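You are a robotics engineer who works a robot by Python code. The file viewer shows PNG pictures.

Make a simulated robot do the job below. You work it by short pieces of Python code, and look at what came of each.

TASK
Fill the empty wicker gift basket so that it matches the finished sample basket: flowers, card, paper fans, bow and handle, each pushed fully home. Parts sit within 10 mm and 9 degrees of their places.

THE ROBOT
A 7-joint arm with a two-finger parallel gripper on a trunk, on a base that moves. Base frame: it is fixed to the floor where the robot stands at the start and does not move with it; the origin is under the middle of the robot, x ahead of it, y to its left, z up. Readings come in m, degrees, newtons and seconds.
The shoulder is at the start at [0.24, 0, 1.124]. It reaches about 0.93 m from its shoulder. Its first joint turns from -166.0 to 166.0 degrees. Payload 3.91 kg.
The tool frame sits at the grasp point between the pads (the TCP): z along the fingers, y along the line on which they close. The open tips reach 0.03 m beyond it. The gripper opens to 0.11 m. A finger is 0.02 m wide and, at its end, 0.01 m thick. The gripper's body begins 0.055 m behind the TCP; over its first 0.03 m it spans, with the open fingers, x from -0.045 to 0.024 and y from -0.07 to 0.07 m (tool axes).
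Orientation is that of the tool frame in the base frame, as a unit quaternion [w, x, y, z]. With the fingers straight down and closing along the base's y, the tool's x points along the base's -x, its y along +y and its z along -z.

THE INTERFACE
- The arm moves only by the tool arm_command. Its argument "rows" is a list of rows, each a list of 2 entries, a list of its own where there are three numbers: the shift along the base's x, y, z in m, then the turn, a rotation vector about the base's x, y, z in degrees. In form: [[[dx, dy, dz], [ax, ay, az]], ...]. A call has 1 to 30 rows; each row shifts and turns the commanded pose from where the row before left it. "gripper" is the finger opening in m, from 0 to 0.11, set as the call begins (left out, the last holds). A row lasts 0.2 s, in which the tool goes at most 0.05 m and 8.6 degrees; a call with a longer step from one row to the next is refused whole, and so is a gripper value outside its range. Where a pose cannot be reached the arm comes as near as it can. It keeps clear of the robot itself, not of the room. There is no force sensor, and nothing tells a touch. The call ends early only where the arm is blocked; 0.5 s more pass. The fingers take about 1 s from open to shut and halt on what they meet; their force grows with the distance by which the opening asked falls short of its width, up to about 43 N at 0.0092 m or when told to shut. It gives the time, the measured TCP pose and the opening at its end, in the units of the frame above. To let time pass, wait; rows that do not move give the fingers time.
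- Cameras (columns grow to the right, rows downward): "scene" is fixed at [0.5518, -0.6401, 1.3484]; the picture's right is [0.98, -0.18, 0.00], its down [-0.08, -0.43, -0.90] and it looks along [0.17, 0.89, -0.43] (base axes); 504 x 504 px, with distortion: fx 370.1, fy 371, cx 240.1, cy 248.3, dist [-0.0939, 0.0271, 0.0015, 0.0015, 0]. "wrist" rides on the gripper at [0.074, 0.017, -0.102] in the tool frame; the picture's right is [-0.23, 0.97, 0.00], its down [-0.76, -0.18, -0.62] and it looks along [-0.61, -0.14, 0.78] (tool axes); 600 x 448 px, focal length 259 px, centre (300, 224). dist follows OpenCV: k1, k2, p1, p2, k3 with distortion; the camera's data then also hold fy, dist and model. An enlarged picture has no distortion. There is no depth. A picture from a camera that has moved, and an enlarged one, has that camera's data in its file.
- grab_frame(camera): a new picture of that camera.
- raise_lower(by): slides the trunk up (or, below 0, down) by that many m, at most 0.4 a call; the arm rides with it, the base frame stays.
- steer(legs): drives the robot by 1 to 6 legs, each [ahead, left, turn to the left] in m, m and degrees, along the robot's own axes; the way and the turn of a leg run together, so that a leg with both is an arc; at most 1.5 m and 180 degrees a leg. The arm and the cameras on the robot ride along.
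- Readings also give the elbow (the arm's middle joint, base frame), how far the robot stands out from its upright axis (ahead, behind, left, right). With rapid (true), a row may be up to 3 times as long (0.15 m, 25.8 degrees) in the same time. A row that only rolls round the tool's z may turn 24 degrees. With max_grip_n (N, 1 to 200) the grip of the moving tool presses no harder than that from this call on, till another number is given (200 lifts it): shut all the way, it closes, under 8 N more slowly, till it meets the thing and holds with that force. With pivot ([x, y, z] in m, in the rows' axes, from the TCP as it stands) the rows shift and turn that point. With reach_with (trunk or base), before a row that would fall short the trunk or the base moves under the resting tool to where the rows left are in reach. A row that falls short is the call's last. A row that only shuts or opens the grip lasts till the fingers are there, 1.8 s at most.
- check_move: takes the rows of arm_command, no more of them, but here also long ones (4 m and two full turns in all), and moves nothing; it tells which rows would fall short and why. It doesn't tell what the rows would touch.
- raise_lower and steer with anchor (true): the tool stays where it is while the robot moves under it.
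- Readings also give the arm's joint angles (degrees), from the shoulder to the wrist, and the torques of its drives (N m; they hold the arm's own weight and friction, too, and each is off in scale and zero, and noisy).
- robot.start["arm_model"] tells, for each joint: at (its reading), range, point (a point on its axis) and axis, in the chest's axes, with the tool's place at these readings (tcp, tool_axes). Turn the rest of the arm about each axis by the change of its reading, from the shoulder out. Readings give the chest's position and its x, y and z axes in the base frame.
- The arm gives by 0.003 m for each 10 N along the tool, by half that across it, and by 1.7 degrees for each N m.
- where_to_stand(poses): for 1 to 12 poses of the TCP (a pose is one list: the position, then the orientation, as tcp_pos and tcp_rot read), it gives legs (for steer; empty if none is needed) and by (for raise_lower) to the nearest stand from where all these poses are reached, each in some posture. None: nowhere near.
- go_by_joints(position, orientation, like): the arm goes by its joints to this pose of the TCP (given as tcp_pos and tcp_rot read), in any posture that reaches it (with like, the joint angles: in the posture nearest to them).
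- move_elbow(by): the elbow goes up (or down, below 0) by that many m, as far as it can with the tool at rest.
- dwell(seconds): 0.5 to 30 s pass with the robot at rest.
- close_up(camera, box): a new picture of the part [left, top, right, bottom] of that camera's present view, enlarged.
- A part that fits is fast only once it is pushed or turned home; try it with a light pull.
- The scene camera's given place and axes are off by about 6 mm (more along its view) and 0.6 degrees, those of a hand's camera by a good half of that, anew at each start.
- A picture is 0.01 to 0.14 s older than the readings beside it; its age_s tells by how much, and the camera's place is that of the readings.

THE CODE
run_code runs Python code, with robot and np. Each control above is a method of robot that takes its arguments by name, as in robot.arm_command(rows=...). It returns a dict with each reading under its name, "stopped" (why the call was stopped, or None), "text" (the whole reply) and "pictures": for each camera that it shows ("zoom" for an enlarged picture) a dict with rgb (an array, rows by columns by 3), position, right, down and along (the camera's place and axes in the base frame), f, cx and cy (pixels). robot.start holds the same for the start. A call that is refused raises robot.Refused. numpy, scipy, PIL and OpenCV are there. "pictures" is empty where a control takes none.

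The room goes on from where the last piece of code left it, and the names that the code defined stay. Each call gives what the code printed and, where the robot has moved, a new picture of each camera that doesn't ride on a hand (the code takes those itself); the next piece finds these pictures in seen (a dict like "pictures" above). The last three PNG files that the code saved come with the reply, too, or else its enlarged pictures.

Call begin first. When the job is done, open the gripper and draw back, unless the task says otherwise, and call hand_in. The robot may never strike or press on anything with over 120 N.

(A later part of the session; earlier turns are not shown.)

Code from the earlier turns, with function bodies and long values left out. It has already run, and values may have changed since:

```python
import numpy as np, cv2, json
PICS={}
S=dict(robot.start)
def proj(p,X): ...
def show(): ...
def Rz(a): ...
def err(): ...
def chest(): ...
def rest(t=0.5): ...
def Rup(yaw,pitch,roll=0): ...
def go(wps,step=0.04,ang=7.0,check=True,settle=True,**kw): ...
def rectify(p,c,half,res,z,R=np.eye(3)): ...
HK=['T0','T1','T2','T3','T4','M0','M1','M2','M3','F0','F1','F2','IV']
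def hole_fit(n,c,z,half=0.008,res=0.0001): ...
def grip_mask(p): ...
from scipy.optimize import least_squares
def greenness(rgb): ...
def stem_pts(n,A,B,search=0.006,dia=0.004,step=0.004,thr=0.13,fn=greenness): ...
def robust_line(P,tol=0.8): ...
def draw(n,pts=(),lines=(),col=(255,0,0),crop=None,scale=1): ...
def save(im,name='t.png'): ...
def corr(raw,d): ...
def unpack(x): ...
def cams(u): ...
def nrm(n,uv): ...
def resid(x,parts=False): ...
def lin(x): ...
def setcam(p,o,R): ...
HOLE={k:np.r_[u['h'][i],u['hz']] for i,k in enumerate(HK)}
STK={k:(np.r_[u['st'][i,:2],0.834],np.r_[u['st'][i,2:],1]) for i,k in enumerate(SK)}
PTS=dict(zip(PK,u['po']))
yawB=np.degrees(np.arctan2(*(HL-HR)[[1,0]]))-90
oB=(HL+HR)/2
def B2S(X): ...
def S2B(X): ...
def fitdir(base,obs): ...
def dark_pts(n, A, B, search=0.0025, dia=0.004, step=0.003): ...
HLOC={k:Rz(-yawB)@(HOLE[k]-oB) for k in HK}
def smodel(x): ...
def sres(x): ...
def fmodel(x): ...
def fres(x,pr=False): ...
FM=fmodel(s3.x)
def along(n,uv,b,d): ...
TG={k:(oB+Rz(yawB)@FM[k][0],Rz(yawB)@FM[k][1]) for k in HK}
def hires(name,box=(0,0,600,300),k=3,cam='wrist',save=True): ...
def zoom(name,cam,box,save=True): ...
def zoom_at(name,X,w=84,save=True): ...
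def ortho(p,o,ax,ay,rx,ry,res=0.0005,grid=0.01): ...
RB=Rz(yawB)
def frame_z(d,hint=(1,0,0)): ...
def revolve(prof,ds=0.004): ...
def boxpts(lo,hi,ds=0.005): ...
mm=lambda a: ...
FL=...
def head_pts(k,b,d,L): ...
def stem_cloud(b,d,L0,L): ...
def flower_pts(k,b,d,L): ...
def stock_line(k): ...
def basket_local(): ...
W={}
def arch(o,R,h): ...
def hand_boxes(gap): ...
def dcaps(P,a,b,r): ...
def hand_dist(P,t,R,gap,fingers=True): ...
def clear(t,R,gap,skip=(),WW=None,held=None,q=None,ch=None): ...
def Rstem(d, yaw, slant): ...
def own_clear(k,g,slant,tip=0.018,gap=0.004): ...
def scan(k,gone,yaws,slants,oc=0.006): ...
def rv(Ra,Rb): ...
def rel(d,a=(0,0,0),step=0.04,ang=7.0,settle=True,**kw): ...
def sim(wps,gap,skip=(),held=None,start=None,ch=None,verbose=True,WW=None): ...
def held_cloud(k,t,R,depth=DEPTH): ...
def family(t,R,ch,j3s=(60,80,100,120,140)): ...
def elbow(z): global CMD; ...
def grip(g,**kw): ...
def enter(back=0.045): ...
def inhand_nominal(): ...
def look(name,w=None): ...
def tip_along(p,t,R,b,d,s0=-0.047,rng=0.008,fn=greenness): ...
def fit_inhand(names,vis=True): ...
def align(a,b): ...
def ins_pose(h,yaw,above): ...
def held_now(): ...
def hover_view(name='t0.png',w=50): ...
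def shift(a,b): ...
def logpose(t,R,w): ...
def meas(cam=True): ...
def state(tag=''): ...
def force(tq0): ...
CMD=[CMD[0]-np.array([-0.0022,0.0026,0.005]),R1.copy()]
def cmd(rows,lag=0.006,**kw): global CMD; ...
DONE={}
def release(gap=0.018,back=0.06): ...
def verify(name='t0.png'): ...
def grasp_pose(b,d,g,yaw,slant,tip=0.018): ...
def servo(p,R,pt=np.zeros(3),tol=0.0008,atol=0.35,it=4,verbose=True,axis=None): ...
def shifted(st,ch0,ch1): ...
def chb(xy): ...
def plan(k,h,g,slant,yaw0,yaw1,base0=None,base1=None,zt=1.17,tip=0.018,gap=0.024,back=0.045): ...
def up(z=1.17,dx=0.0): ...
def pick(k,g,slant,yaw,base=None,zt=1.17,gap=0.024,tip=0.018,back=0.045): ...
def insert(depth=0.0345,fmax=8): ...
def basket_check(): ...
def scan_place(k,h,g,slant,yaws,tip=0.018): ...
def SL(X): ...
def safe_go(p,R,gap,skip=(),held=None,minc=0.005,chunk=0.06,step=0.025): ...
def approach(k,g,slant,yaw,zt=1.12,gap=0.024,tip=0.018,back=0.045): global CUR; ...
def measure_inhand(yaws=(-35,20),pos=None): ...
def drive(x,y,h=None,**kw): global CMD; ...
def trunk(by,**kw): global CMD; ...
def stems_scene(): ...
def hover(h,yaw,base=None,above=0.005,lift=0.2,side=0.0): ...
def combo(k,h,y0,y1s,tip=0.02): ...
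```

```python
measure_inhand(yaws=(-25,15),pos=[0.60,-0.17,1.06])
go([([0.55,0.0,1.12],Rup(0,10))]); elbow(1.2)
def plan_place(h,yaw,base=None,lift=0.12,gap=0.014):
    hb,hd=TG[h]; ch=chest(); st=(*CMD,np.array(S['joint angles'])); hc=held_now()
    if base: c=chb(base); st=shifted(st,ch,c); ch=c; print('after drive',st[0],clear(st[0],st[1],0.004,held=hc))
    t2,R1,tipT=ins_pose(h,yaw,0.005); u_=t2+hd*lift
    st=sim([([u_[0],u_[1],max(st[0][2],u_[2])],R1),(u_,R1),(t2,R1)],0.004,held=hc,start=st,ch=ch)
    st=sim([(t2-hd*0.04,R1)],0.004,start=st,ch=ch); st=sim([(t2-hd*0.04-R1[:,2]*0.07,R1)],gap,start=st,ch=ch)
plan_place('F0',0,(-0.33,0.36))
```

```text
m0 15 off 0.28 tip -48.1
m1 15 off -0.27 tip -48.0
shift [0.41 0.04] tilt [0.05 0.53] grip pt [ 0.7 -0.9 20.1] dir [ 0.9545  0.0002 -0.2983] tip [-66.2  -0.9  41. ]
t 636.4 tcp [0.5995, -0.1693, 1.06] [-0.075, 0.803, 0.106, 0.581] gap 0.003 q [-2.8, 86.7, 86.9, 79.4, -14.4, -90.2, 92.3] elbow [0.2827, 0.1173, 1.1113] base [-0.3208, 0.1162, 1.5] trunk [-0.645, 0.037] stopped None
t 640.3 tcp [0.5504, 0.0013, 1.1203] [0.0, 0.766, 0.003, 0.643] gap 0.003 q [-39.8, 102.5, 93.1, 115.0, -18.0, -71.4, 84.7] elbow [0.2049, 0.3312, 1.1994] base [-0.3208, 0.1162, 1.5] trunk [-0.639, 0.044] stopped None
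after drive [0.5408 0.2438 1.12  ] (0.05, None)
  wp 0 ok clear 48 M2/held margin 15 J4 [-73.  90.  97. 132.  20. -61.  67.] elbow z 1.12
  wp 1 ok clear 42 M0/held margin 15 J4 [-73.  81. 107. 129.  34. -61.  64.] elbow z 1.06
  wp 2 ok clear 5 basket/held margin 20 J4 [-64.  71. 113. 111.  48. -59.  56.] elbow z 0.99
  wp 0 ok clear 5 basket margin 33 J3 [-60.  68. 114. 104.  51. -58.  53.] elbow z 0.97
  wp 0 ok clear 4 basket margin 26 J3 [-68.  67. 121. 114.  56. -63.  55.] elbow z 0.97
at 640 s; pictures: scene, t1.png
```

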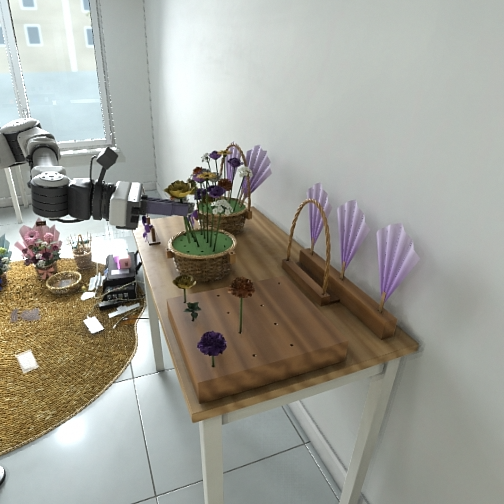

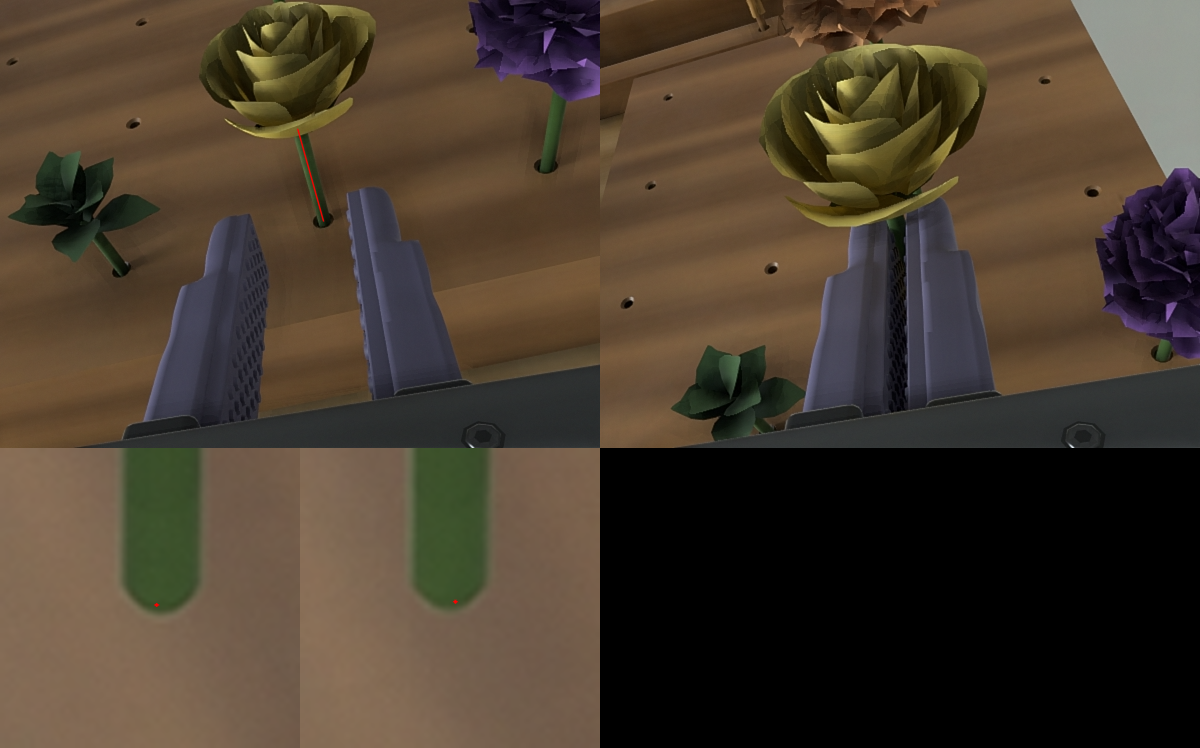

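```python
hover('F0',-8,(-0.33,0.36),lift=0.12)
p=PICS['S0']; a=np.linspace(0,2*np.pi,60); ring=lambda r,z:oB+np.c_[r*np.cos(a)-0.057,r*np.sin(a),0*a+z]@RB.T
im=draw(p,proj(p,ring(0.096,0.012)),crop=(200,520,700,800),scale=3); save(im,'t1.png')
```

```text
t 643.6 tcp [0.5376, 0.2428, 1.1199] [0.002, 0.766, 0.001, 0.643] gap 0.003 q [-39.8, 102.4, 93.1, 115.0, -18.0, -71.4, 84.7] elbow [0.1961, 0.5751, 1.199] base [-0.3274, 0.3579, 1.4] trunk [-0.639, 0.044] stopped None
  least clearance 49 M2/held
  least clearance 42 M0/held
  least clearance 16 basket/held
  servo 0 [0.3 0.7 0.2] [-0.24 -0.11  0.06]
  servo 2 [ 0.  -0.5 -0.2] [ 0.24 -0.16  0.01]
t 655.2 tcp [0.5178, 0.4151, 0.932] [0.093, 0.633, 0.001, 0.769] gap 0.003 q [-71.0, 61.5, 108.1, 108.0, 59.7, -39.4, 57.7] elbow [0.0343, 0.6549, 0.9492] base [-0.3274, 0.3579, 1.4] trunk [-0.647, 0.036] stopped None
tip along 5.3 lateral [ 0.1  0.5 -0. ] ang [ 0.18 -0.14  0.12]
scene: stem off axis 0.4 mm along [0.88 0.18 0.44] slope 0.27 deg 25
at 655 s; pictures: scene, t0.png, t1.png
```

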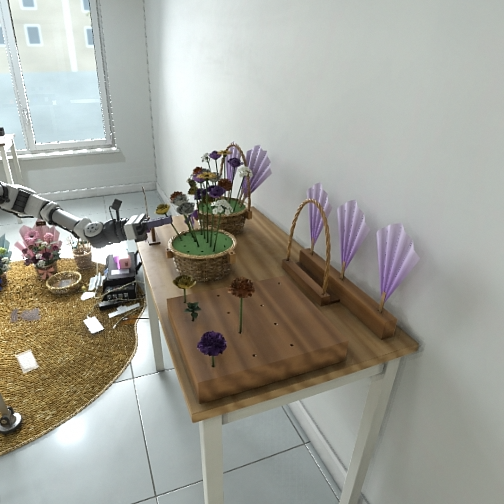

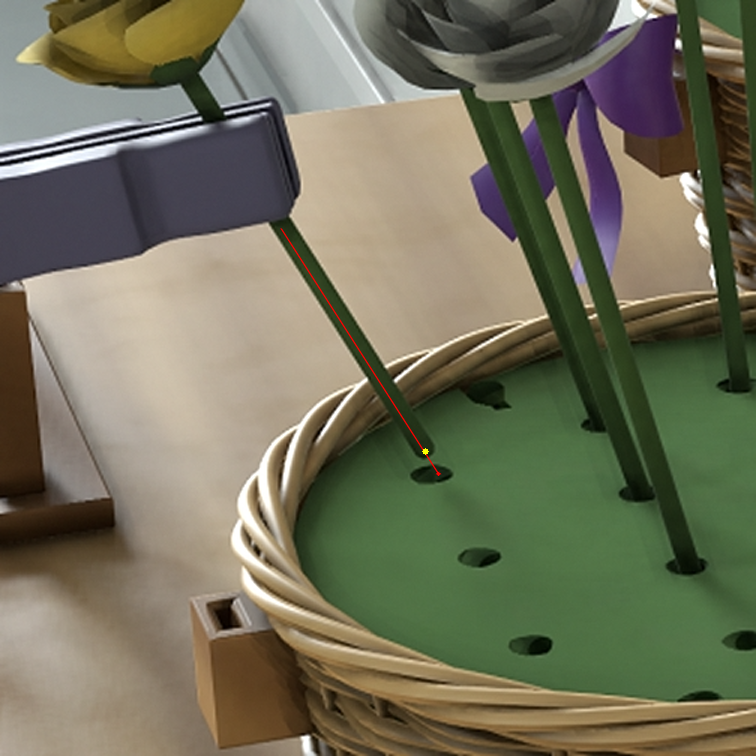

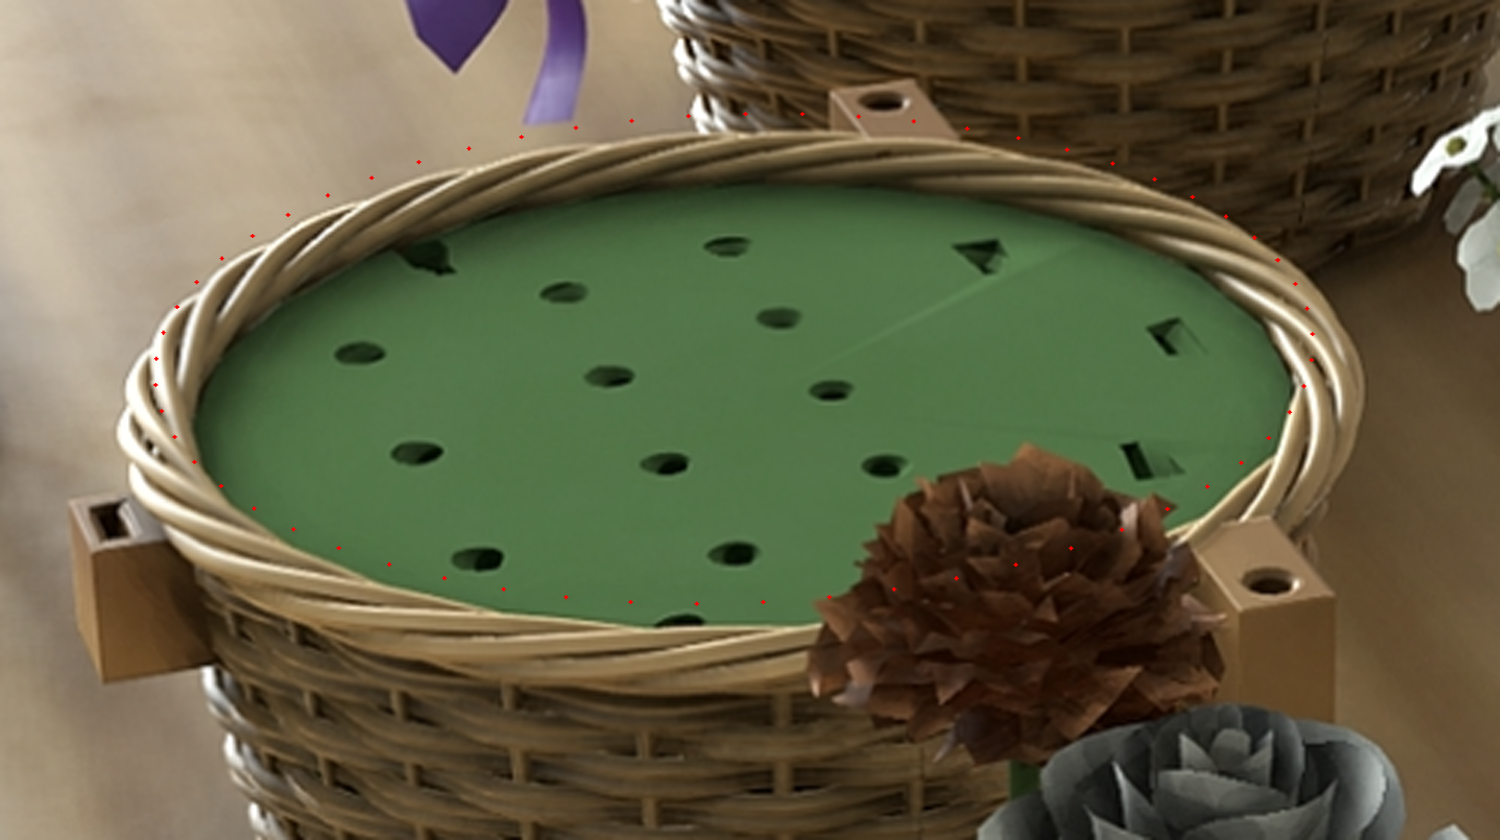

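```python
def basket_local():
    P=[revolve(mm([(76,-89),(95,-6),(103,0),(101.5,6),(96,8.5),(91,6),(89,0),(0,0)]),0.004)+[-0.057,0,0]]
    for sg in (1,-1): P.append(boxpts(mm([-8,81,-25]),mm([8,111,6]),0.004)*[1,sg,1])
    P.append(boxpts(mm([-172,-11,-32]),mm([-155,11,0]),0.004)); return np.vstack(P)
W['basket']=oB+basket_local()@RB.T
rel([-0.0007,0,0]); insert(); release(gap=0.015,back=0.07); verify()
scan_place('Bb','M3',0.069,28,[10,20,30,40,50])
plan('Bb','M3',0.069,28,-10,30,base0=(-0.28,0.25),base1=(-0.3,0.08),zt=1.12);
```

```text
start cmd 4.9 est 5.3 raw 5.7 lat [ 0.1  0.5 -0. ] ang [ 0.18 -0.14  0.12] gap 0.003 tq [0.37, 13.19, -7.86, 3.67, 0.48, -0.57, -0.11]
  at 2.1 push 0.2 [-0.3  0.1 -0.4] lat [-1.1 -0.8 -0.4]
  at -0.9 push -0.2 [-0.7  0.5 -0.2] lat [-0.4 -0.5 -0.1]
  at -4.1 push -0.1 [-0.4  0.3 -0.2] lat [ 0.1 -0.5  0.1]
  at -7.2 push 0.1 [-0.2  0.3 -0.3] lat [-0.2  0.  -0.1]
  at -9.5 push 0.1 [-0.1  0.2 -0.2] lat [-0.2  0.3 -0.1]
  at -16.5 push 0.1 [-0.1  0.3 -0.2] lat [ 0.1  0.7 -0.1]
  at -24.1 push -0.7 [-0.2  0.8  0.5] lat [ 0.2 -0.3  0.2]
  at -30.4 push 0.3 [1.4 0.1 0.4] lat [ 0.  -1.   0.2]
  at -34.1 push -0.0 [0.  0.  0.1] lat [ 0.2 -0.4  0.2]
  at -34.9 push 1.3 [-0.7 -0.3 -1.8] lat [ 0.5 -0.7  0.4]
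  at -34.9 push 4.9 [ 2.1 -0.7 -4.4] lat [ 1.2 -1.8  1. ]
  at -35.1 push 7.9 [ 3.4 -1.  -7. ] lat [ 1.3 -0.9  0.9]
  at -35.7 push 11.6 [  4.7  -1.9 -10.5] lat [ 2.  -1.   1.2]
seated cmd -39.2 est -35.6 raw -36.0 lat [ 2.  -0.6  1.2] ang [0.27 0.56 0.04] gap 0.003 tq [0.86, 11.67, -4.88, 2.42, -0.17, 0.15, -0.15]
[-0.2 -0.7 -5.5 -0.   0.   0. ]
t 675.3 tcp [0.4711, 0.4153, 0.8781] [0.09, 0.632, 0.003, 0.77] gap 0.0148 q [-78.5, 57.6, 116.5, 110.7, 70.3, -40.8, 53.5] elbow [-0.0106, 0.6519, 0.9154] base [-0.3274, 0.3579, 1.4] trunk [-0.639, 0.043] stopped None
Bb M3 28 [(10, 21, 'M2'), (20, 24, 'M2'), (30, 23, 'M2'), (40, 21, 'M2'), (50, 18, 'Ga')]
own 7.4
  wp 0 ok clear 10 F0 margin 18 J4 [-75.  84.  95. 129.  24. -47.  72.] elbow z 1.08
  wp 0 ok clear 50 None margin 16 J2 [-19. 108.  94.  92. -48. -62. 102.] elbow z 1.23
  wp 1 ok clear 44 Iv margin 17 J2 [-17.  92. 106.  92. -26. -59.  88.] elbow z 1.13
  wp 2 ok clear 27 Iv margin 32 J2 [-13.  90. 107.  81. -26. -53.  90.] elbow z 1.11
  wp 0 ok clear 19 table/held margin 28 J2 [-14.  96. 104.  84. -34. -55.  95.] elbow z 1.16
  wp 0 ok clear 33 block/held margin 7 J2 [-12. 117.  88.  70. -66. -62. 122.] elbow z 1.29
  -- place
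  wp 0 ok clear 50 None margin 0 J2 [-58. 124.  90. 101. -42. -71. 102.] elbow z 1.33
  wp 1 ok clear 21 M2/held margin 1 J2 [-52. 108. 109. 108. -18. -78.  84.] elbow z 1.23
  wp 2 ok clear 9 basket/held margin 17 J2 [-52. 102. 115. 103. -10. -75.  80.] elbow z 1.18
  wp 0 ok clear 24 M2 margin 23 J2 [-51.  98. 118.  99.  -6. -73.  78.] elbow z 1.16
  wp 0 ok clear 29 M2 margin 25 J2 [-54.  99. 117. 111.  -6. -82.  77.] elbow z 1.17
at 675 s; pictures: scene, t0.png
```

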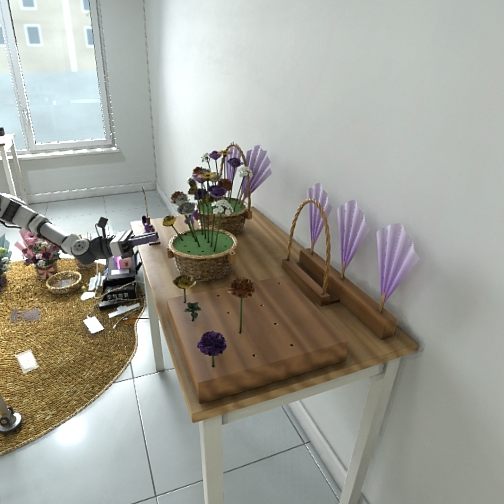

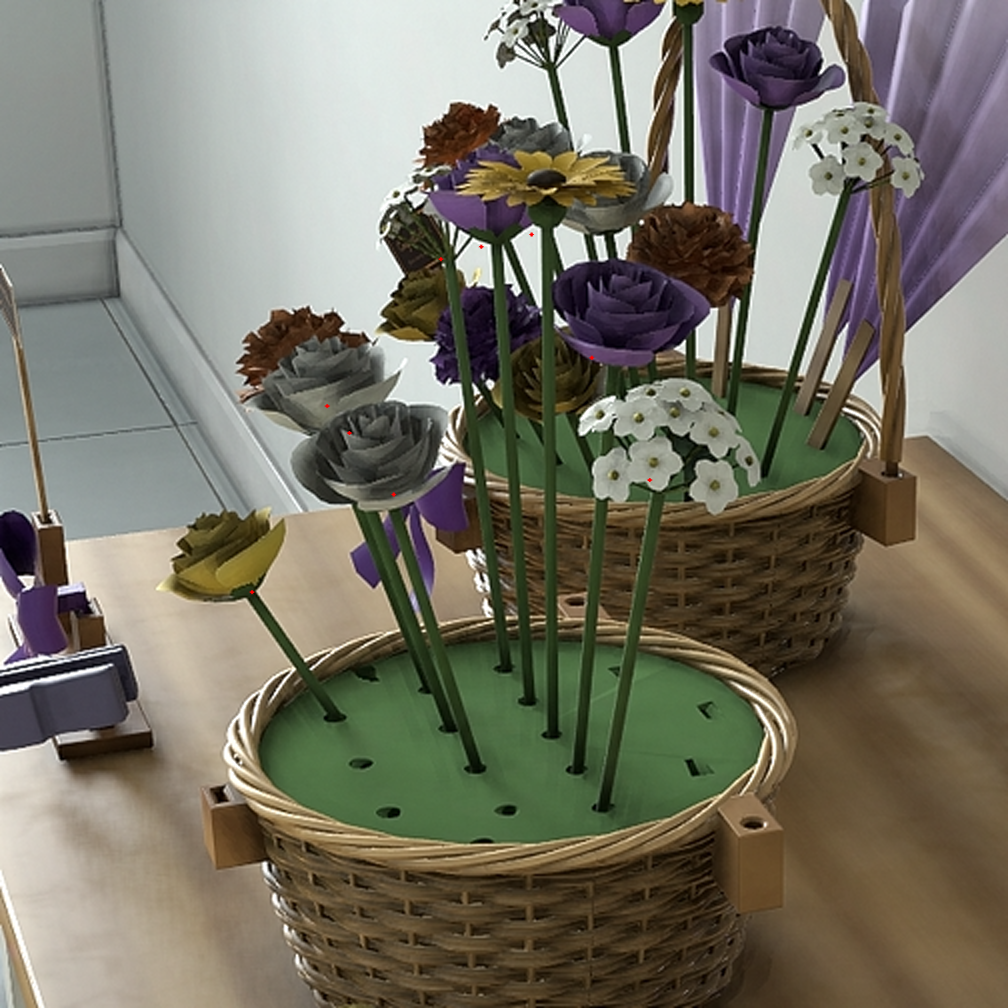

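```python
oB0=oB.copy(); yawB0=yawB; RB0=RB.copy()
def gray(p): return cv2.cvtColor(p['rgb'],cv2.COLOR_RGB2GRAY).astype(np.float32)
def register(verbose=True):
    global oB,yawB,RB,TG,HOLE
    ref=PICS['S0']; z=zoom_at('bc',oB+RB@np.array([-0.057,0,-0.01]),84,False)
    s=ref['f']/z['f']; M=np.array([[s,0,ref['cx']-s*z['cx']],[0,s,ref['cy']-s*z['cy']]])
    B=cv2.warpAffine(gray(z),M,ref['rgb'].shape[1::-1],flags=cv2.INTER_CUBIC); A=gray(ref)
    hp=lambda I:(I-cv2.GaussianBlur(I,(0,0),6))/(cv2.GaussianBlur(I,(0,0),6)+10)
    A,B=hp(A),hp(B)
    L=[np.array([0.096*np.cos(a)-0.057,0.096*np.sin(a),0.005]) for a in np.linspace(0,2*np.pi,36,endpoint=False)]
    L+=[np.array([0,0.103,0.005]),np.array([0,-0.103,0.005]),np.array([-0.165,0,-0.003]),np.array([-0.168,-0.011,-0.03]),np.array([0.018,0,0]),np.array([-0.003,-0.042,0]),np.array([-0.003,0.042,0]),np.array([-0.092,0.076,0])]+[HLOC[k] for k in HK if k not in DONE]
    L+=[np.array([r*np.cos(a)-0.057,r*np.sin(a),zz]) for a in np.radians(np.arange(200,330,15)) for r,zz in [(0.089,-0.03),(0.082,-0.06)]]
    obs=[]
    for l in L:
        u=np.round(proj(ref,oB0+RB0@l)[0]).astype(int); v=np.round(proj(ref,oB+RB@l)[0]-proj(ref,oB0+RB0@l)[0]).astype(int)+u; h,r=11,9
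        c=cv2.matchTemplate(B[v[1]-h-r:v[1]+h+r+1,v[0]-h-r:v[0]+h+r+1],A[u[1]-h:u[1]+h+1,u[0]-h:u[0]+h+1],cv2.TM_CCOEFF_NORMED); y,x=np.unravel_index(c.argmax(),c.shape)
        if c.max()<0.8 or min(x,y)==0 or max(x,y)==2*r: continue
        sub=lambda l_,m,r_:0.5*(l_-r_)/(l_-2*m+r_)
        obs.append((l,v-u+np.array([x+sub(*c[y,x-1:x+2])-r,y+sub(*c[y-1:y+2,x])-r])))
    Lp=np.array([o[0] for o in obs]); D=np.array([o[1] for o in obs])
    f=lambda x:(proj(ref,oB0+[x[0],x[1],0]+Lp@Rz(yawB0+x[2]).T)-proj(ref,oB0+Lp@RB0.T)-D).ravel()
    r=least_squares(f,np.r_[(oB-oB0)[:2],yawB-yawB0],loss='cauchy',f_scale=0.3,x_scale=[1e-3,1e-3,0.5])
    old=(oB.copy(),RB.copy()); oB=oB0+[r.x[0],r.x[1],0]; yawB=yawB0+r.x[2]; RB=Rz(yawB)
    TG={k:(oB+RB@FM[k][0],RB@FM[k][1]) for k in HK}; HOLE={k:oB+RB@HLOC[k] for k in HK}
    for k in list(W):
        if k=='basket' or k in DONE: W[k]=oB+(W[k]-old[0])@old[1]@RB.T
    if verbose: print('basket moved',(r.x[:2]*1000).round(2),'yaw %.2f'%r.x[2],len(obs),'res %.2f'%np.median(np.abs(r.fun)))
rel(-CMD[1][:,2]*0.02); up(1.1); rest(); register(); register(); stems_scene()
```

```text
basket moved [ 1.84 -0.71] yaw -0.18 45 res 0.13
basket moved [ 1.83 -0.7 ] yaw -0.18 44 res 0.14
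T0 46 base 0.7 top 0.8 lean 0.03
T1 50 base 0.6 top 3.6 lean 1.02
T2 56 base 0.5 top 3.7 lean 0.97
T3 35 base 0.5 top 6.2 lean 1.93
M1 27 base -0.2 top -4.2 lean -1.99
M0 15 base 1.9 top 0.1 lean -0.87
M2 34 base 0.2 top -3.2 lean -1.66
T4 48 base 0.1 top 2.2 lean 0.77
F0 14 base -0.3 top -2.6 lean -2.35
at 679 s; pictures: scene, 1550_zoom.png, 1551_zoom.png, 1552_zoom.png
```

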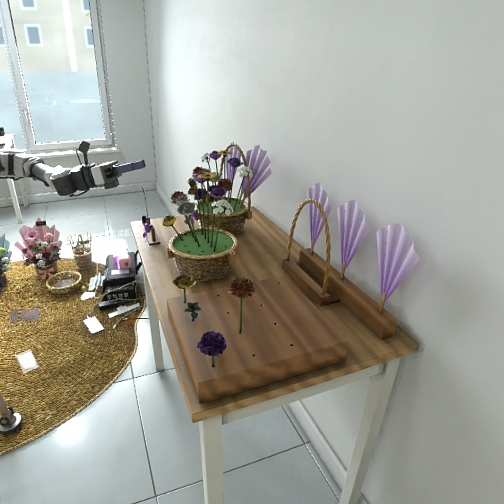

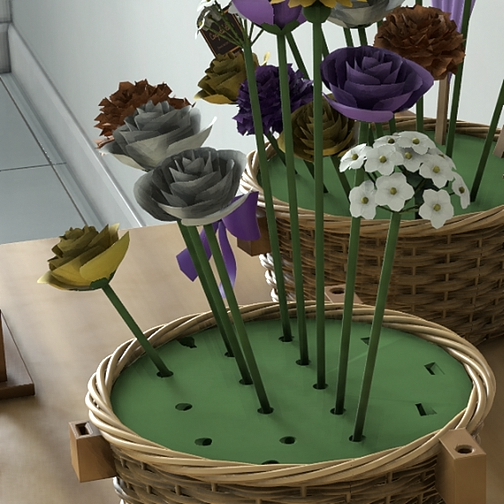

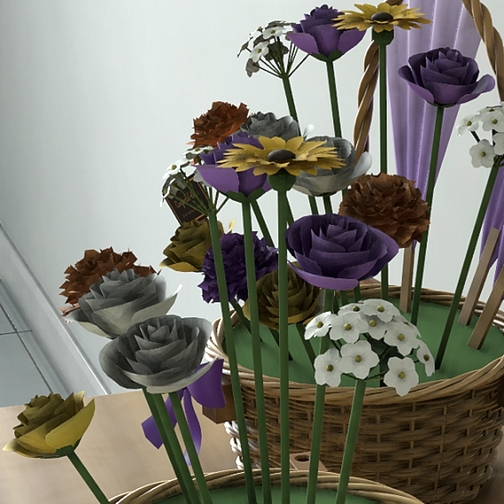

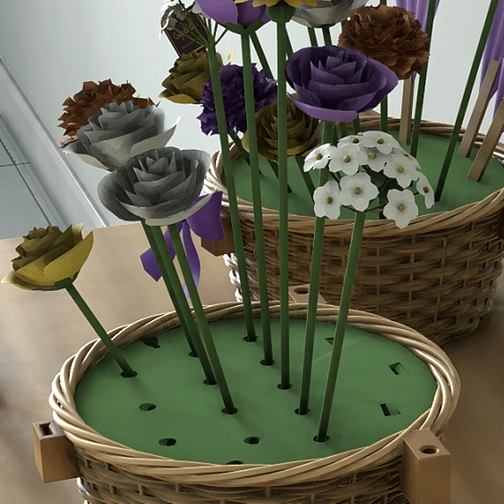

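```python
def leaned(h,back=0):
    hb,hd=TG[h]; g=np.array([0,0,-1.])+hd*hd[2]; n=np.linalg.norm(g); d=hd+(g/n*0.033 if n>0.05 else 0)+RB[:,0]*np.radians(back); d/=np.linalg.norm(d); return hb,d
for h,k in DONE.items(): W[h]=flower_pts(k,*leaned(h,dict(T1=1,T2=1,T3=2,T4=1).get(h,0)),FL[k][1]+0.015)
def release(gap=0.018,back=0.06):
    grip(gap); R=CMD[1]; rel(-R[:,2]*back,step=0.015)
    h,k=CUR['h'],CUR['k']; W.pop(k,None); W[h]=flower_pts(k,*leaned(h),FL[k][1]+0.015); DONE[h]=k; show()
def insert(depth=0.0345,fmax=4.0,ease=0.001):
    hb,hd=TG[CUR['h']]; tq0=np.array(S['joint torques']); a=state('start'); n=0
    while True:
        s_=0.003 if a>-0.008 else min(0.007,max(0.0015,a+depth-0.001))
        rel(-hd*s_,step=0.003,lag=0.012); t,R=meas(); tipT=CUR['b']+CUR['d']*CUR['stip']; e=t+R@tipT-hb; a=e@hd
        F=force(tq0); f=-F[:3]@hd; print('  at %.1f push %.1f'%(a*1000,f),F[:3].round(1),'lat',((e-hd*a)*1000).round(1)); n+=1
        if a<-depth+0.002 and f>fmax: break
        if a>-depth+0.002 and (f>4.5 or np.linalg.norm(F[:3])>7): raise RuntimeError('blocked early')
        if a<-depth-0.003 or n>24: raise RuntimeError('no bottom')
    rel(hd*ease,lag=0.012); state('seated'); print(force(tq0).round(1))
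go([([0.47,0.36,1.12],Rup(0,15))])
pick('Bb',0.069,28,-10,(-0.28,0.25),zt=1.12)
measure_inhand(yaws=(-25,15),pos=[0.62,-0.08,1.12])
go([([0.60,0.1,1.14],Rup(15,20))])
hover('M3',28,(-0.3,0.08),lift=0.14)
```

```text
t 684.6 tcp [0.5186, 0.2496, 1.1215] [0.001, 0.793, -0.001, 0.609] gap 0.0148 q [-63.5, 108.1, 89.8, 130.2, -25.0, -61.7, 84.8] elbow [0.1331, 0.5526, 1.2371] base [-0.2795, 0.2495, 1.8] trunk [-0.64, 0.042] stopped None
  least clearance 44 Iv
  servo 2 [ 1.5 -0.3 -1.1] [ 0.24 -0.28  0.08]
t 692.4 tcp [0.6211, -0.0104, 0.9366] [0.044, 0.857, -0.076, 0.507] gap 0.0239 q [-17.4, 90.4, 104.6, 92.2, -25.0, -59.7, 89.5] elbow [0.3097, 0.346, 1.1244] base [-0.2795, 0.2495, 1.8] trunk [-0.647, 0.036] stopped None
stem off (mm) 0.5 30
  servo 2 [ 0.3 -0.5 -0.4] [ 0.24 -0.18  0.06]
gap 0.0031 [-0.5  0.3 -0.4] [-0.27  0.27 -0.05]
lift F [ 0.8 -0.7 -0.3 -0.   0.   0. ]
m0 23 off -0.22 tip -48.7
m1 20 off 0.00 tip -49.8
shift [ 0.3  -1.23] tilt [-0.32 -0.55] grip pt [-0.2 -0.6 16.6] dir [ 0.8766 -0.0001 -0.4813] tip [-103.9   -0.6   73.5]
t 706.3 tcp [0.6211, -0.0777, 1.1201] [-0.068, 0.849, 0.113, 0.511] gap 0.003 q [4.2, 104.3, 96.8, 71.2, -43.7, -87.2, 89.6] elbow [0.3079, 0.2053, 1.2183] base [-0.2795, 0.2495, 1.8] trunk [-0.647, 0.036] stopped None
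t 711.2 tcp [0.5805, -0.0672, 1.1401] [-0.075, 0.813, 0.108, 0.567] gap 0.0028 q [-26.2, 108.5, 92.3, 101.9, -37.6, -85.8, 85.2] elbow [0.2592, 0.2154, 1.2367] base [-0.3002, 0.0807, 1.8] trunk [-0.639, 0.043] stopped None
  least clearance 41 T4/held
  least clearance 38 M2/held
  least clearance 21 T4/held
  servo 2 [ 0.  -1.2  0.5] [ 0.17  0.04 -0.02]
  servo 4 [0.4 0.4 0.4] [0.24 0.1  0.05]
t 725.8 tcp [0.5971, 0.2607, 0.9859] [-0.254, 0.765, 0.102, 0.583] gap 0.0028 q [-55.9, 93.8, 107.8, 103.4, -6.0, -73.6, 90.0] elbow [0.1589, 0.3728, 1.1348] base [-0.3002, 0.0807, 1.8] trunk [-0.639, 0.043] stopped None
tip along 4.8 lateral [-0.5 -0.5 -0.3] ang [0.23 0.09 0.07]
scene: stem off axis -0.4 mm along [ 0.99 -0.01  0.15] slope -0.12 deg 28
at 726 s; pictures: scene, t1.png, t0.png
```

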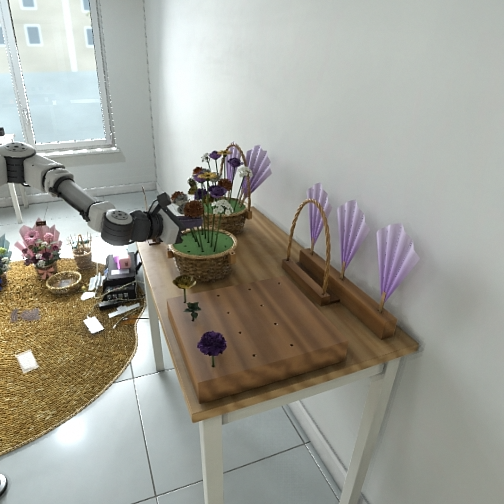

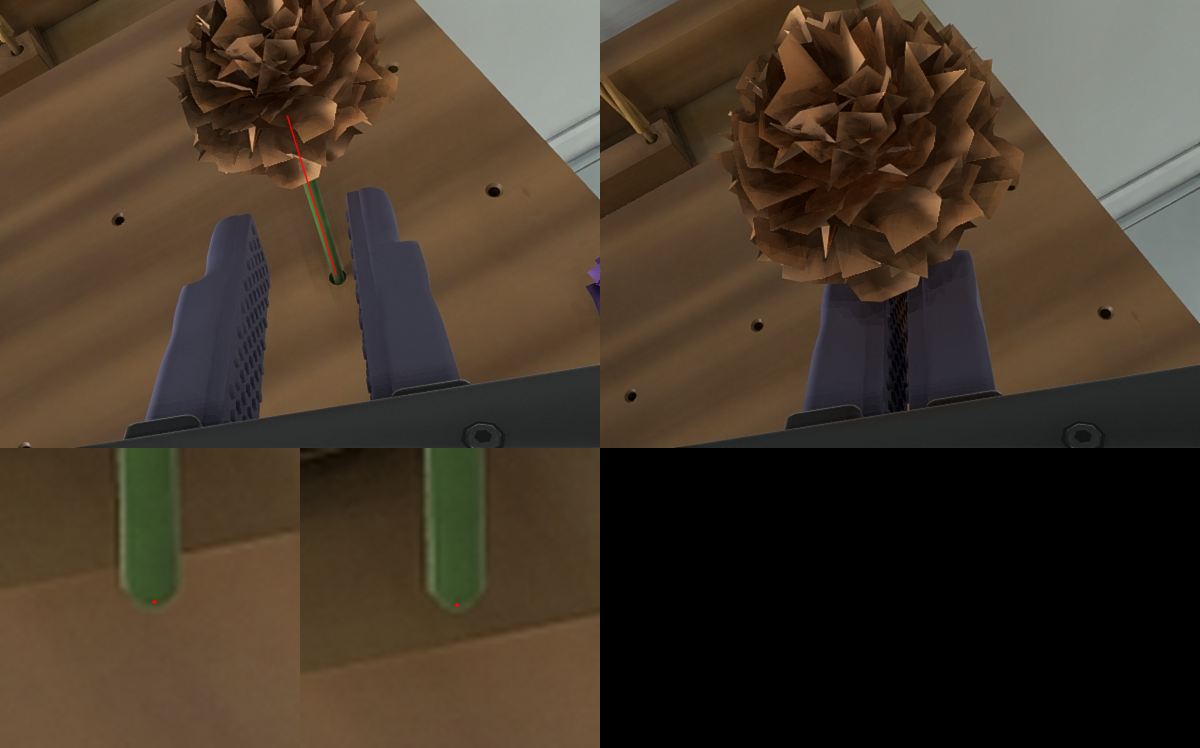

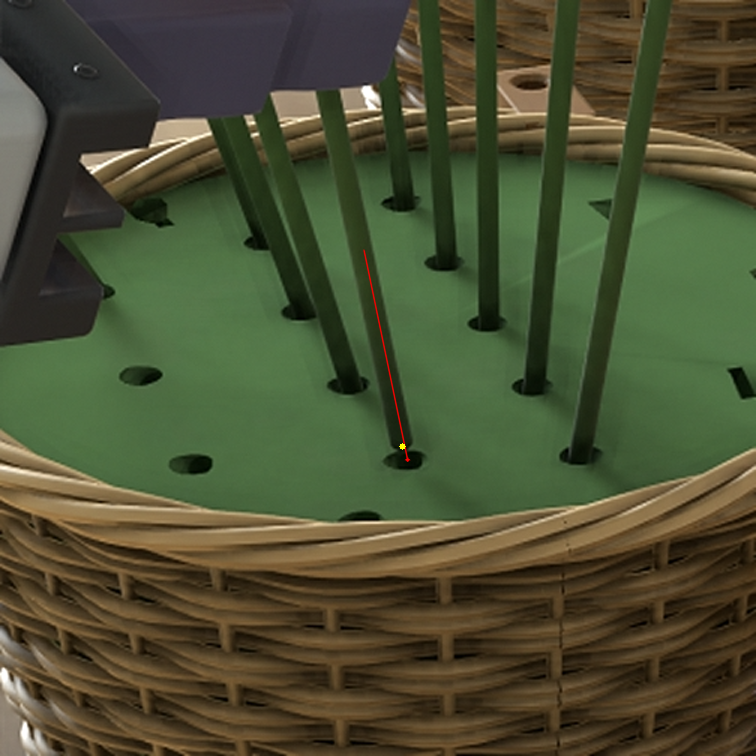

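```python
insert(); release(back=0.08); rel(-CMD[1][:,2]*0.02); up(1.05); rest(); register(); verify()
plan('PC','F1',0.0215,17,10,10,base0=(-0.32,0.0),base1=(-0.35,0.25),zt=1.0,tip=0.02);
```

```text
start cmd 5.7 est 4.8 raw 4.8 lat [-0.5 -0.5 -0.3] ang [0.23 0.09 0.07] gap 0.0028 tq [0.28, 18.34, -8.54, -1.39, 0.9, -0.38, -0.11]
  at 1.6 push 0.2 [-0.4  0.  -0.3] lat [-0.5  0.1 -0. ]
  at -1.1 push 0.2 [ 0.5  0.2 -0.1] lat [-0.9 -0.5 -0.4]
  at -4.2 push 0.1 [-0.3  0.2 -0.1] lat [-0.9  0.6  0.1]
  at -7.8 push 0.1 [-0.4 -0.2 -0.3] lat [-1.1 -0.1 -0.2]
  at -10.4 push 0.2 [-0.   0.1 -0.2] lat [-0.9 -0.6 -0.4]
  at -18.0 push -0.2 [-0.6  0.   0.1] lat [0.1 0.2 0.1]
  at -24.9 push 0.1 [-0.8  1.   0.2] lat [-0.4 -0.  -0.1]
  at -32.4 push -0.2 [-0.7  1.7  0.8] lat [-0.2  0.6  0.2]
  at -33.5 push 1.0 [-0.5  2.  -0.4] lat [-0.1  0.1  0. ]
  at -33.9 push 2.0 [-0.5  1.2 -1.7] lat [-0.1  0.6  0.2]
  at -34.0 push 4.7 [-0.3  2.3 -4.3] lat [-0.1  0.4  0.1]
seated cmd -33.8 est -34.5 raw -34.2 lat [-0.3  0.3  0.1] ang [0.01 0.11 0.05] gap 0.0028 tq [-1.02, 17.41, -6.93, -2.12, 0.28, -0.68, -0.03]
[-0.7  1.9 -2.5  0.1  0.   0. ]
t 742.6 tcp [0.5359, 0.233, 0.964] [-0.255, 0.764, 0.1, 0.584] gap 0.018 q [-59.3, 92.2, 110.8, 115.2, -1.8, -82.5, 87.4] elbow [0.1386, 0.3857, 1.1275] base [-0.3002, 0.0807, 1.8] trunk [-0.639, 0.043] stopped None
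basket moved [ 1.84 -0.68] yaw -0.16 41 res 0.12
own 5.5
  wp 0 ok clear 50 None margin 25 J2 [-62.  99. 101. 122. -12. -86.  93.] elbow z 1.18
  wp 0 ok clear 50 None margin 25 J4 [-33.  88.  99. 111. -10. -85.  84.] elbow z 1.11
  wp 1 ok clear 21 block margin 30 J6 [-31.  78. 110. 103.   2. -81.  76.] elbow z 1.04
  wp 2 ok clear 9 block margin 35 J6 [-29.  78. 109.  94.   2. -74.  76.] elbow z 1.04
  wp 0 ok clear 18 table/held margin 38 J6 [-30.  83. 104. 100.  -5. -77.  80.] elbow z 1.08
  wp 0 ok clear 33 block/held margin 16 J2 [-31. 108.  77.  95. -38. -81. 105.] elbow z 1.25
  -- place
  wp 0 ok clear 50 None margin 16 J2 [-66.  97.  77. 119.  -6. -63.  95.] elbow z 1.18
  wp 1 ok clear 25 M2/held margin 25 J4 [-67.  72. 103. 117.  35. -61.  81.] elbow z 1.01
  wp 2 ok clear 9 basket/held margin 32 J4 [-64.  67. 106. 105.  44. -57.  74.] elbow z 0.98
  wp 0 ok clear 9 basket margin 40 J3 [-61.  64. 107.  97.  49. -55.  68.] elbow z 0.96
  wp 0 ok clear 9 basket margin 34 J3 [-68.  62. 113. 107.  52. -60.  71.] elbow z 0.95
at 746 s; pictures: scene, t0.png
```

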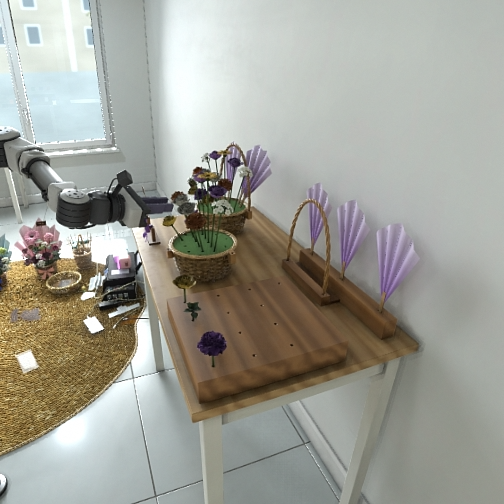

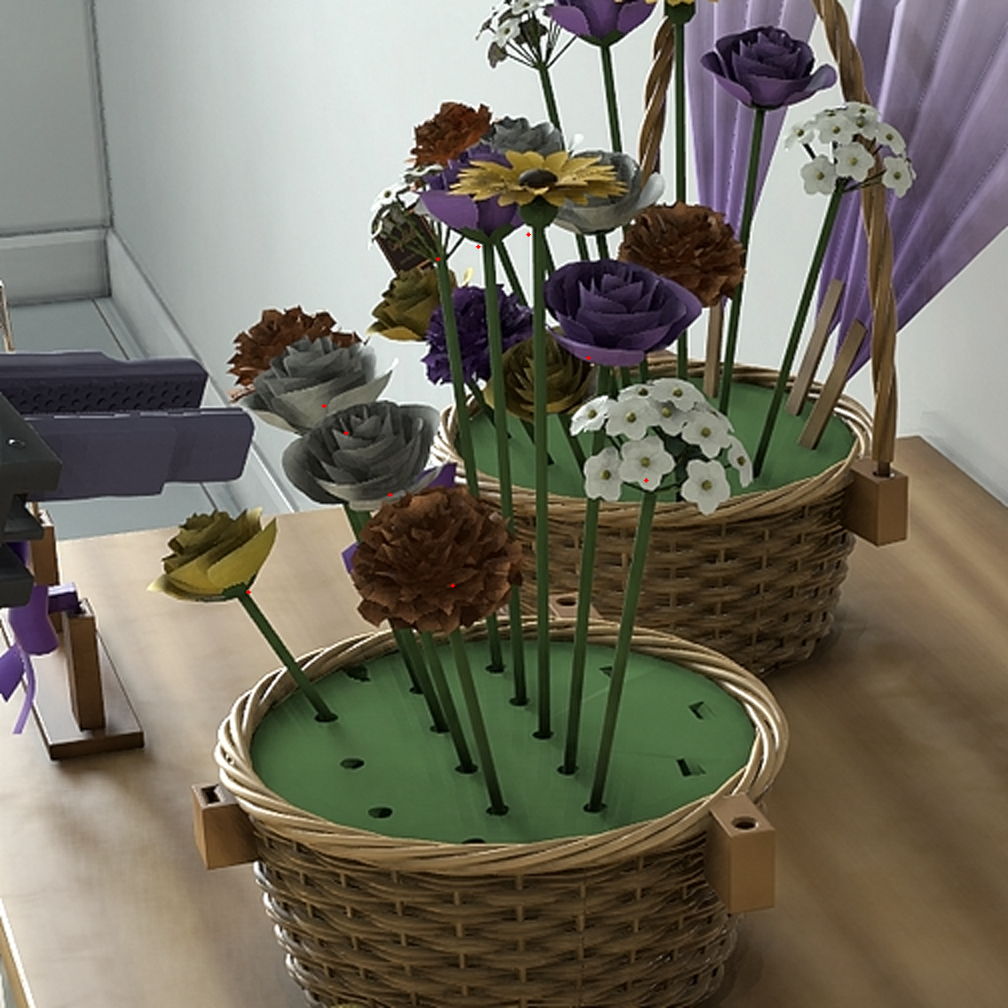

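```python
STK['PC']=(np.r_[PTS['hPC'][:2],0.834],np.array([0.008,-0.007,1]))
pick('PC',0.0215,17,10,(-0.32,0.0),zt=1.0,tip=0.02)
measure_inhand(yaws=(15,-25),pos=[0.60,-0.17,1.06])
go([([0.52,-0.05,1.10],Rup(5,5))])
plan_place('F1',10,(-0.35,0.25))
hover('F1',10,(-0.35,0.25),lift=0.10)
```

```text
t 748.2 tcp [0.4998, 0.1436, 1.0494] [-0.255, 0.764, 0.1, 0.584] gap 0.018 q [-62.3, 98.7, 101.4, 121.7, -11.5, -85.0, 92.6] elbow [0.105, 0.313, 1.1746] base [-0.3189, -0.0022, 1.9] trunk [-0.642, 0.04] stopped None
  least clearance 22 block
  servo 1 [ 0.1 -0.6  0.3] [-0.26 -0.05 -0.07]
t 754.0 tcp [0.545, -0.1198, 0.8765] [-0.057, 0.803, 0.067, 0.59] gap 0.0242 q [-31.3, 76.9, 109.2, 103.1, 2.1, -80.8, 77.7] elbow [0.2303, 0.1683, 1.039] base [-0.3189, -0.0022, 1.9] trunk [-0.649, 0.033] stopped None
stem off (mm) 1.4 11
  servo 2 [-1.1 -0.1  0.9] [-0.27 -0.08 -0.06]
gap 0.0029 [ 1.3 -0.4 -0.1] [ 0.   -0.02  0.04]
lift F [-1.6  0.1  1.5  0.   0.   0. ]
m0 14 off 0.02 tip -47.6
m1 14 off -0.14 tip -48.7
shift [ 0.72 -0.63] tilt [-0.02 -1.07] grip pt [-0.6 -0.7 17.8] dir [ 0.9508 -0.0002 -0.3099] tip [-66.8  -0.6  39.4]
t 767.6 tcp [0.6013, -0.169, 1.0591] [0.127, 0.784, -0.176, 0.581] gap 0.0029 q [-38.1, 91.8, 93.9, 100.9, -23.7, -37.6, 106.1] elbow [0.2156, 0.2094, 1.1447] base [-0.3189, -0.0022, 1.9] trunk [-0.651, 0.032] stopped None
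after drive [0.4889 0.2022 1.1   ] (0.05, None)
  wp 0 ok clear 50 None margin 22 J4 [-68.  82.  96. 124.  20. -65.  86.] elbow z 1.08
  wp 1 ok clear 40 M2/held margin 23 J4 [-68.  77. 102. 121.  29. -64.  82.] elbow z 1.05
  wp 2 ok clear 6 basket/held margin 27 J4 [-62.  68. 108. 103.  43. -58.  71.] elbow z 0.99
  wp 0 ok clear 10 basket margin 38 J3 [-59.  65. 109.  95.  48. -56.  67.] elbow z 0.98
  wp 0 ok clear 10 basket margin 32 J3 [-68.  64. 115. 107.  51. -62.  70.] elbow z 0.96
t 773.1 tcp [0.491, 0.2017, 1.0997] [-0.03, 0.737, 0.035, 0.674] gap 0.0029 q [-49.1, 85.4, 90.4, 122.9, -1.5, -77.0, 93.1] elbow [0.1371, 0.5151, 1.1067] base [-0.3543, 0.2518, 1.9] trunk [-0.651, 0.032] stopped None
  least clearance 46 M2/held
  least clearance 32 M2/held
  least clearance 17 M2/held
  servo 1 [ 0.3  0.5 -0.5] [-0.13 -0.13  0.13]
  servo 1 [ 0.5  0.2 -0.7] [-0.08 -0.16  0.17]
t 783.7 tcp [0.5316, 0.3507, 0.9371] [-0.066, 0.653, 0.054, 0.753] gap 0.0029 q [-62.8, 67.6, 106.5, 103.9, 42.2, -56.9, 73.4] elbow [0.0625, 0.5389, 0.9826] base [-0.3543, 0.2518, 1.9] trunk [-0.643, 0.04] stopped None
tip along 5.9 lateral [-0.1 -0.2 -0.1] ang [ 0.   -0.15 -0.01]
scene: stem off axis 1.0 mm along [0.88 0.19 0.44] slope -0.07 deg 24
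at 784 s; pictures: scene, t1.png, t0.png
```

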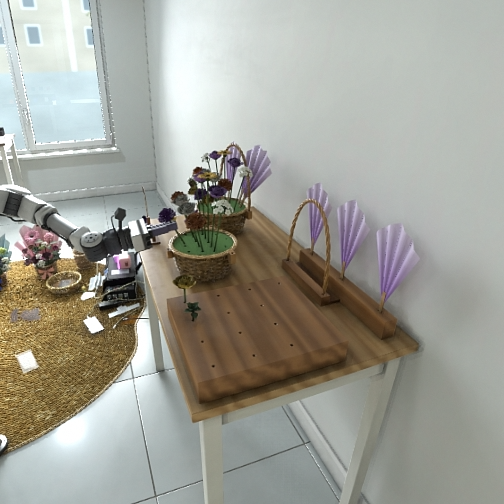

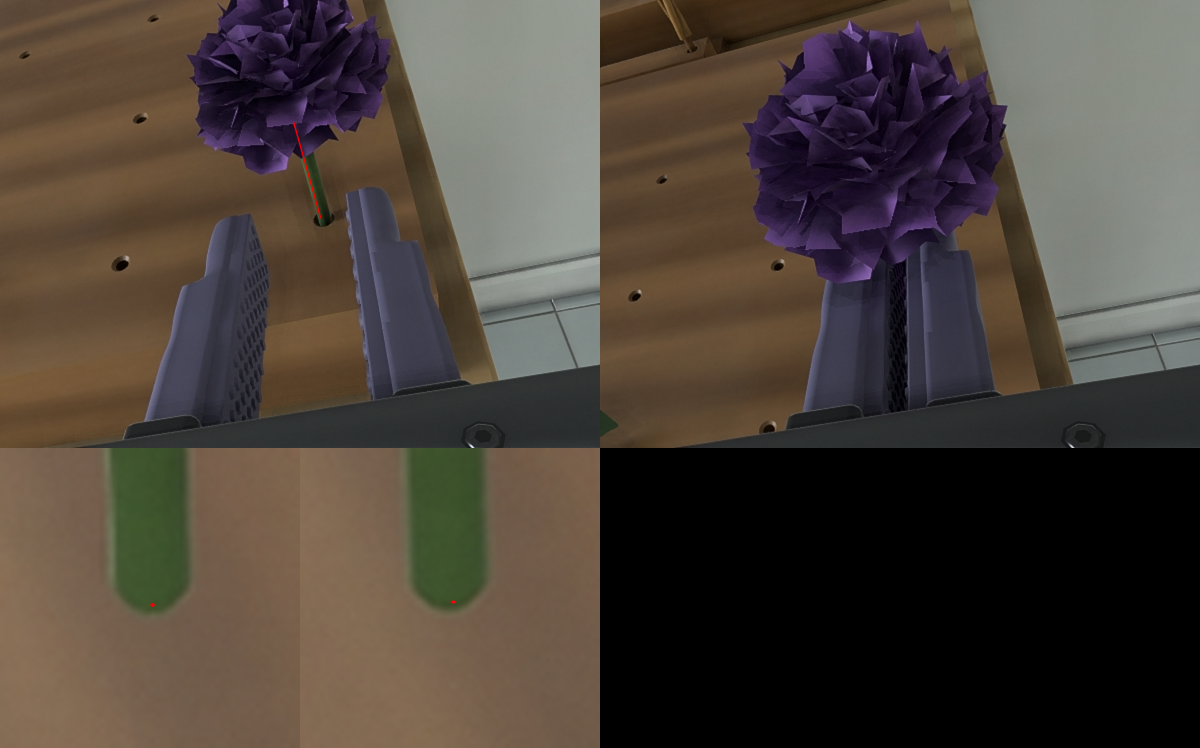

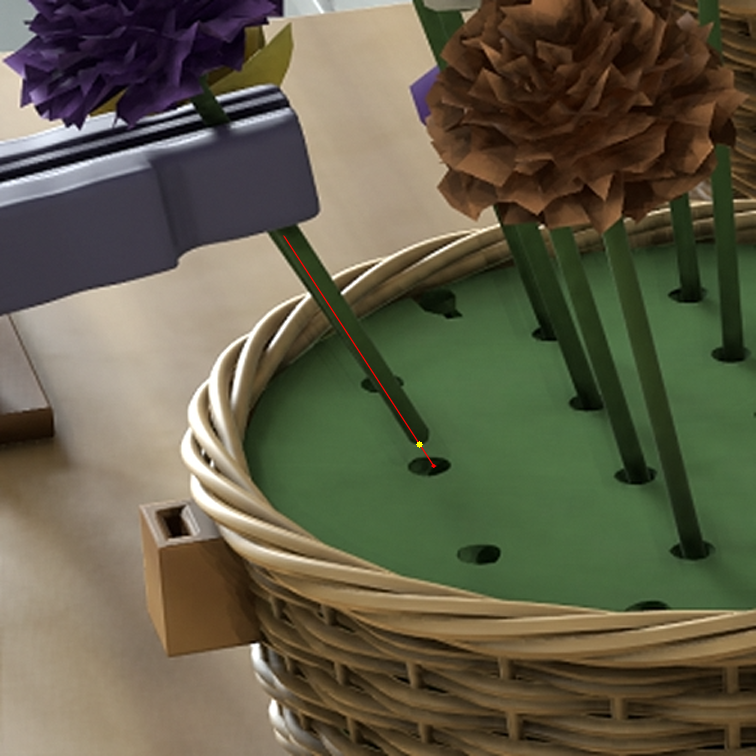

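```python
rel([-0.001,-0.0002,-0.0005]); insert(); release(gap=0.015,back=0.07); rel(-CMD[1][:,2]*0.03); up(1.05); rest(); register(); verify()
def ivy_scan(WW=None):
    hb,hd=TG['IV']
    for sl in [20,30,40]:
        for yaw in [20,40,55,70,85,100]:
            t,R=grasp_pose(hb,hd,0.033+0.015,yaw,sl,0.018); hc=(np.vstack([head_pts('Iv',hb,hd,0.0375),stem_cloud(hb,hd,-0.033,0.0375)])-t)@R
            c1=min([clear(t+hd*a,R,0.03,['Iv','Ga'],WW) for a in (0,0.02,0.04,0.055)],key=lambda c:c[0]); c2=clear(t,R,0.05,['Iv','Ga'],WW)
            c3=[round(clear(t+hd*a,R,0.03,['Iv','basket','Ga'],WW,held=hc)[0]*1000) for a in (0,0.02,0.04,0.055)]
            print(sl,yaw,'hand',round(c1[0]*1000),c1[1],'open',round(c2[0]*1000),c2[1],'with held',c3)
WW=dict(W); WW['F2']=flower_pts('Ga',*leaned('F2'),0.0555)
ivy_scan(WW)
```

```text
start cmd 5.2 est 5.9 raw 6.2 lat [-0.1 -0.2 -0.1] ang [ 0.   -0.15 -0.01] gap 0.0029 tq [0.42, 15.36, -8.18, 2.45, 0.75, -0.42, -0.11]
  at 2.6 push -0.1 [-0.1  0.1  0. ] lat [-0.1 -0.1 -0. ]
  at -0.1 push -0.1 [0.  0.2 0.1] lat [0.1 0.7 0.1]
  at -3.7 push -0.1 [0.  0.1 0.1] lat [-0.2 -0.9 -0.2]
  at -7.1 push 0.1 [-0.2  0.5 -0.2] lat [-0.2 -0.1 -0.1]
  at -9.1 push -0.2 [-0.2  0.3  0.2] lat [-0.2 -0.3 -0.1]
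  at -16.7 push 0.7 [-0.3 -0.5 -1. ] lat [-0.5 -0.9 -0.3]
  at -23.5 push -0.3 [ 0.2 -0.7  0.3] lat [ 0.1 -1.2 -0. ]
  at -30.9 push -0.7 [-1.4  0.4  0.1] lat [-0.2  0.3 -0.1]
  at -33.3 push -0.4 [-0.9  0.2  0. ] lat [-0.6 -0.7 -0.4]
  at -33.7 push 0.5 [-0.8  0.  -0.9] lat [-0.4 -0.8 -0.3]
  at -35.1 push 2.2 [ 1.3 -0.4 -1.8] lat [ 0.  -1.  -0.1]
  at -35.1 push 4.8 [ 2.  -0.2 -4.4] lat [-0.1 -0.1 -0.1]
seated cmd -36.8 est -35.2 raw -35.2 lat [ 0.1 -0.4  0. ] ang [-0.11 -0.01 -0.06] gap 0.0029 tq [0.92, 14.76, -6.48, 1.99, 0.26, -0.06, -0.19]
[ 0.7 -0.4 -3.  -0.  -0.  -0. ]
t 802.2 tcp [0.4821, 0.3405, 0.8898] [-0.068, 0.652, 0.055, 0.753] gap 0.0147 q [-68.0, 63.3, 114.1, 108.2, 50.2, -60.6, 71.6] elbow [0.0252, 0.5418, 0.955] base [-0.3543, 0.2518, 1.9] trunk [-0.643, 0.04] stopped None
basket moved [ 1.91 -0.59] yaw -0.09 43 res 0.09
20 20 hand -6 F2 open -7 F2 with held [-6, -6, 2, -5]
20 40 hand -5 M3 open -4 F2 with held [3, 2, 2, -5]
20 55 hand -1 M3 open 1 F2 with held [5, 7, 2, -1]
20 70 hand -22 block open -22 block with held [-22, -4, 2, 0]
20 85 hand -16 block open -16 block with held [-16, 2, 2, -3]
20 100 hand -5 M3 open -1 block with held [-1, 7, 2, -5]
30 20 hand -7 F2 open -6 F2 with held [-7, -4, 2, -5]
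30 40 hand -5 M3 open -6 F2 with held [2, 2, 2, -5]
30 55 hand -2 M3 open 0 F2 with held [5, 7, 2, -2]
30 70 hand 1 M3 open 3 F2 with held [5, 5, 2, 1]
30 85 hand -4 M3 open 5 F2 with held [5, 4, 2, -4]
30 100 hand -5 M3 open 9 M3 with held [5, 7, 2, -5]
40 20 hand -7 F2 open -6 F2 with held [-7, -2, 1, -5]
40 40 hand -5 M3 open -7 F2 with held [2, 3, 2, -5]
40 55 hand -1 M3 open -2 F2 with held [5, 7, 2, -1]
40 70 hand 1 M3 open 4 F2 with held [5, 4, 2, 1]
40 85 hand -3 M3 open 7 F2 with held [5, 3, 2, -3]
40 100 hand -5 M3 open 9 M3 with held [5, 7, 2, -5]
at 806 s; pictures: scene, t0.png
```

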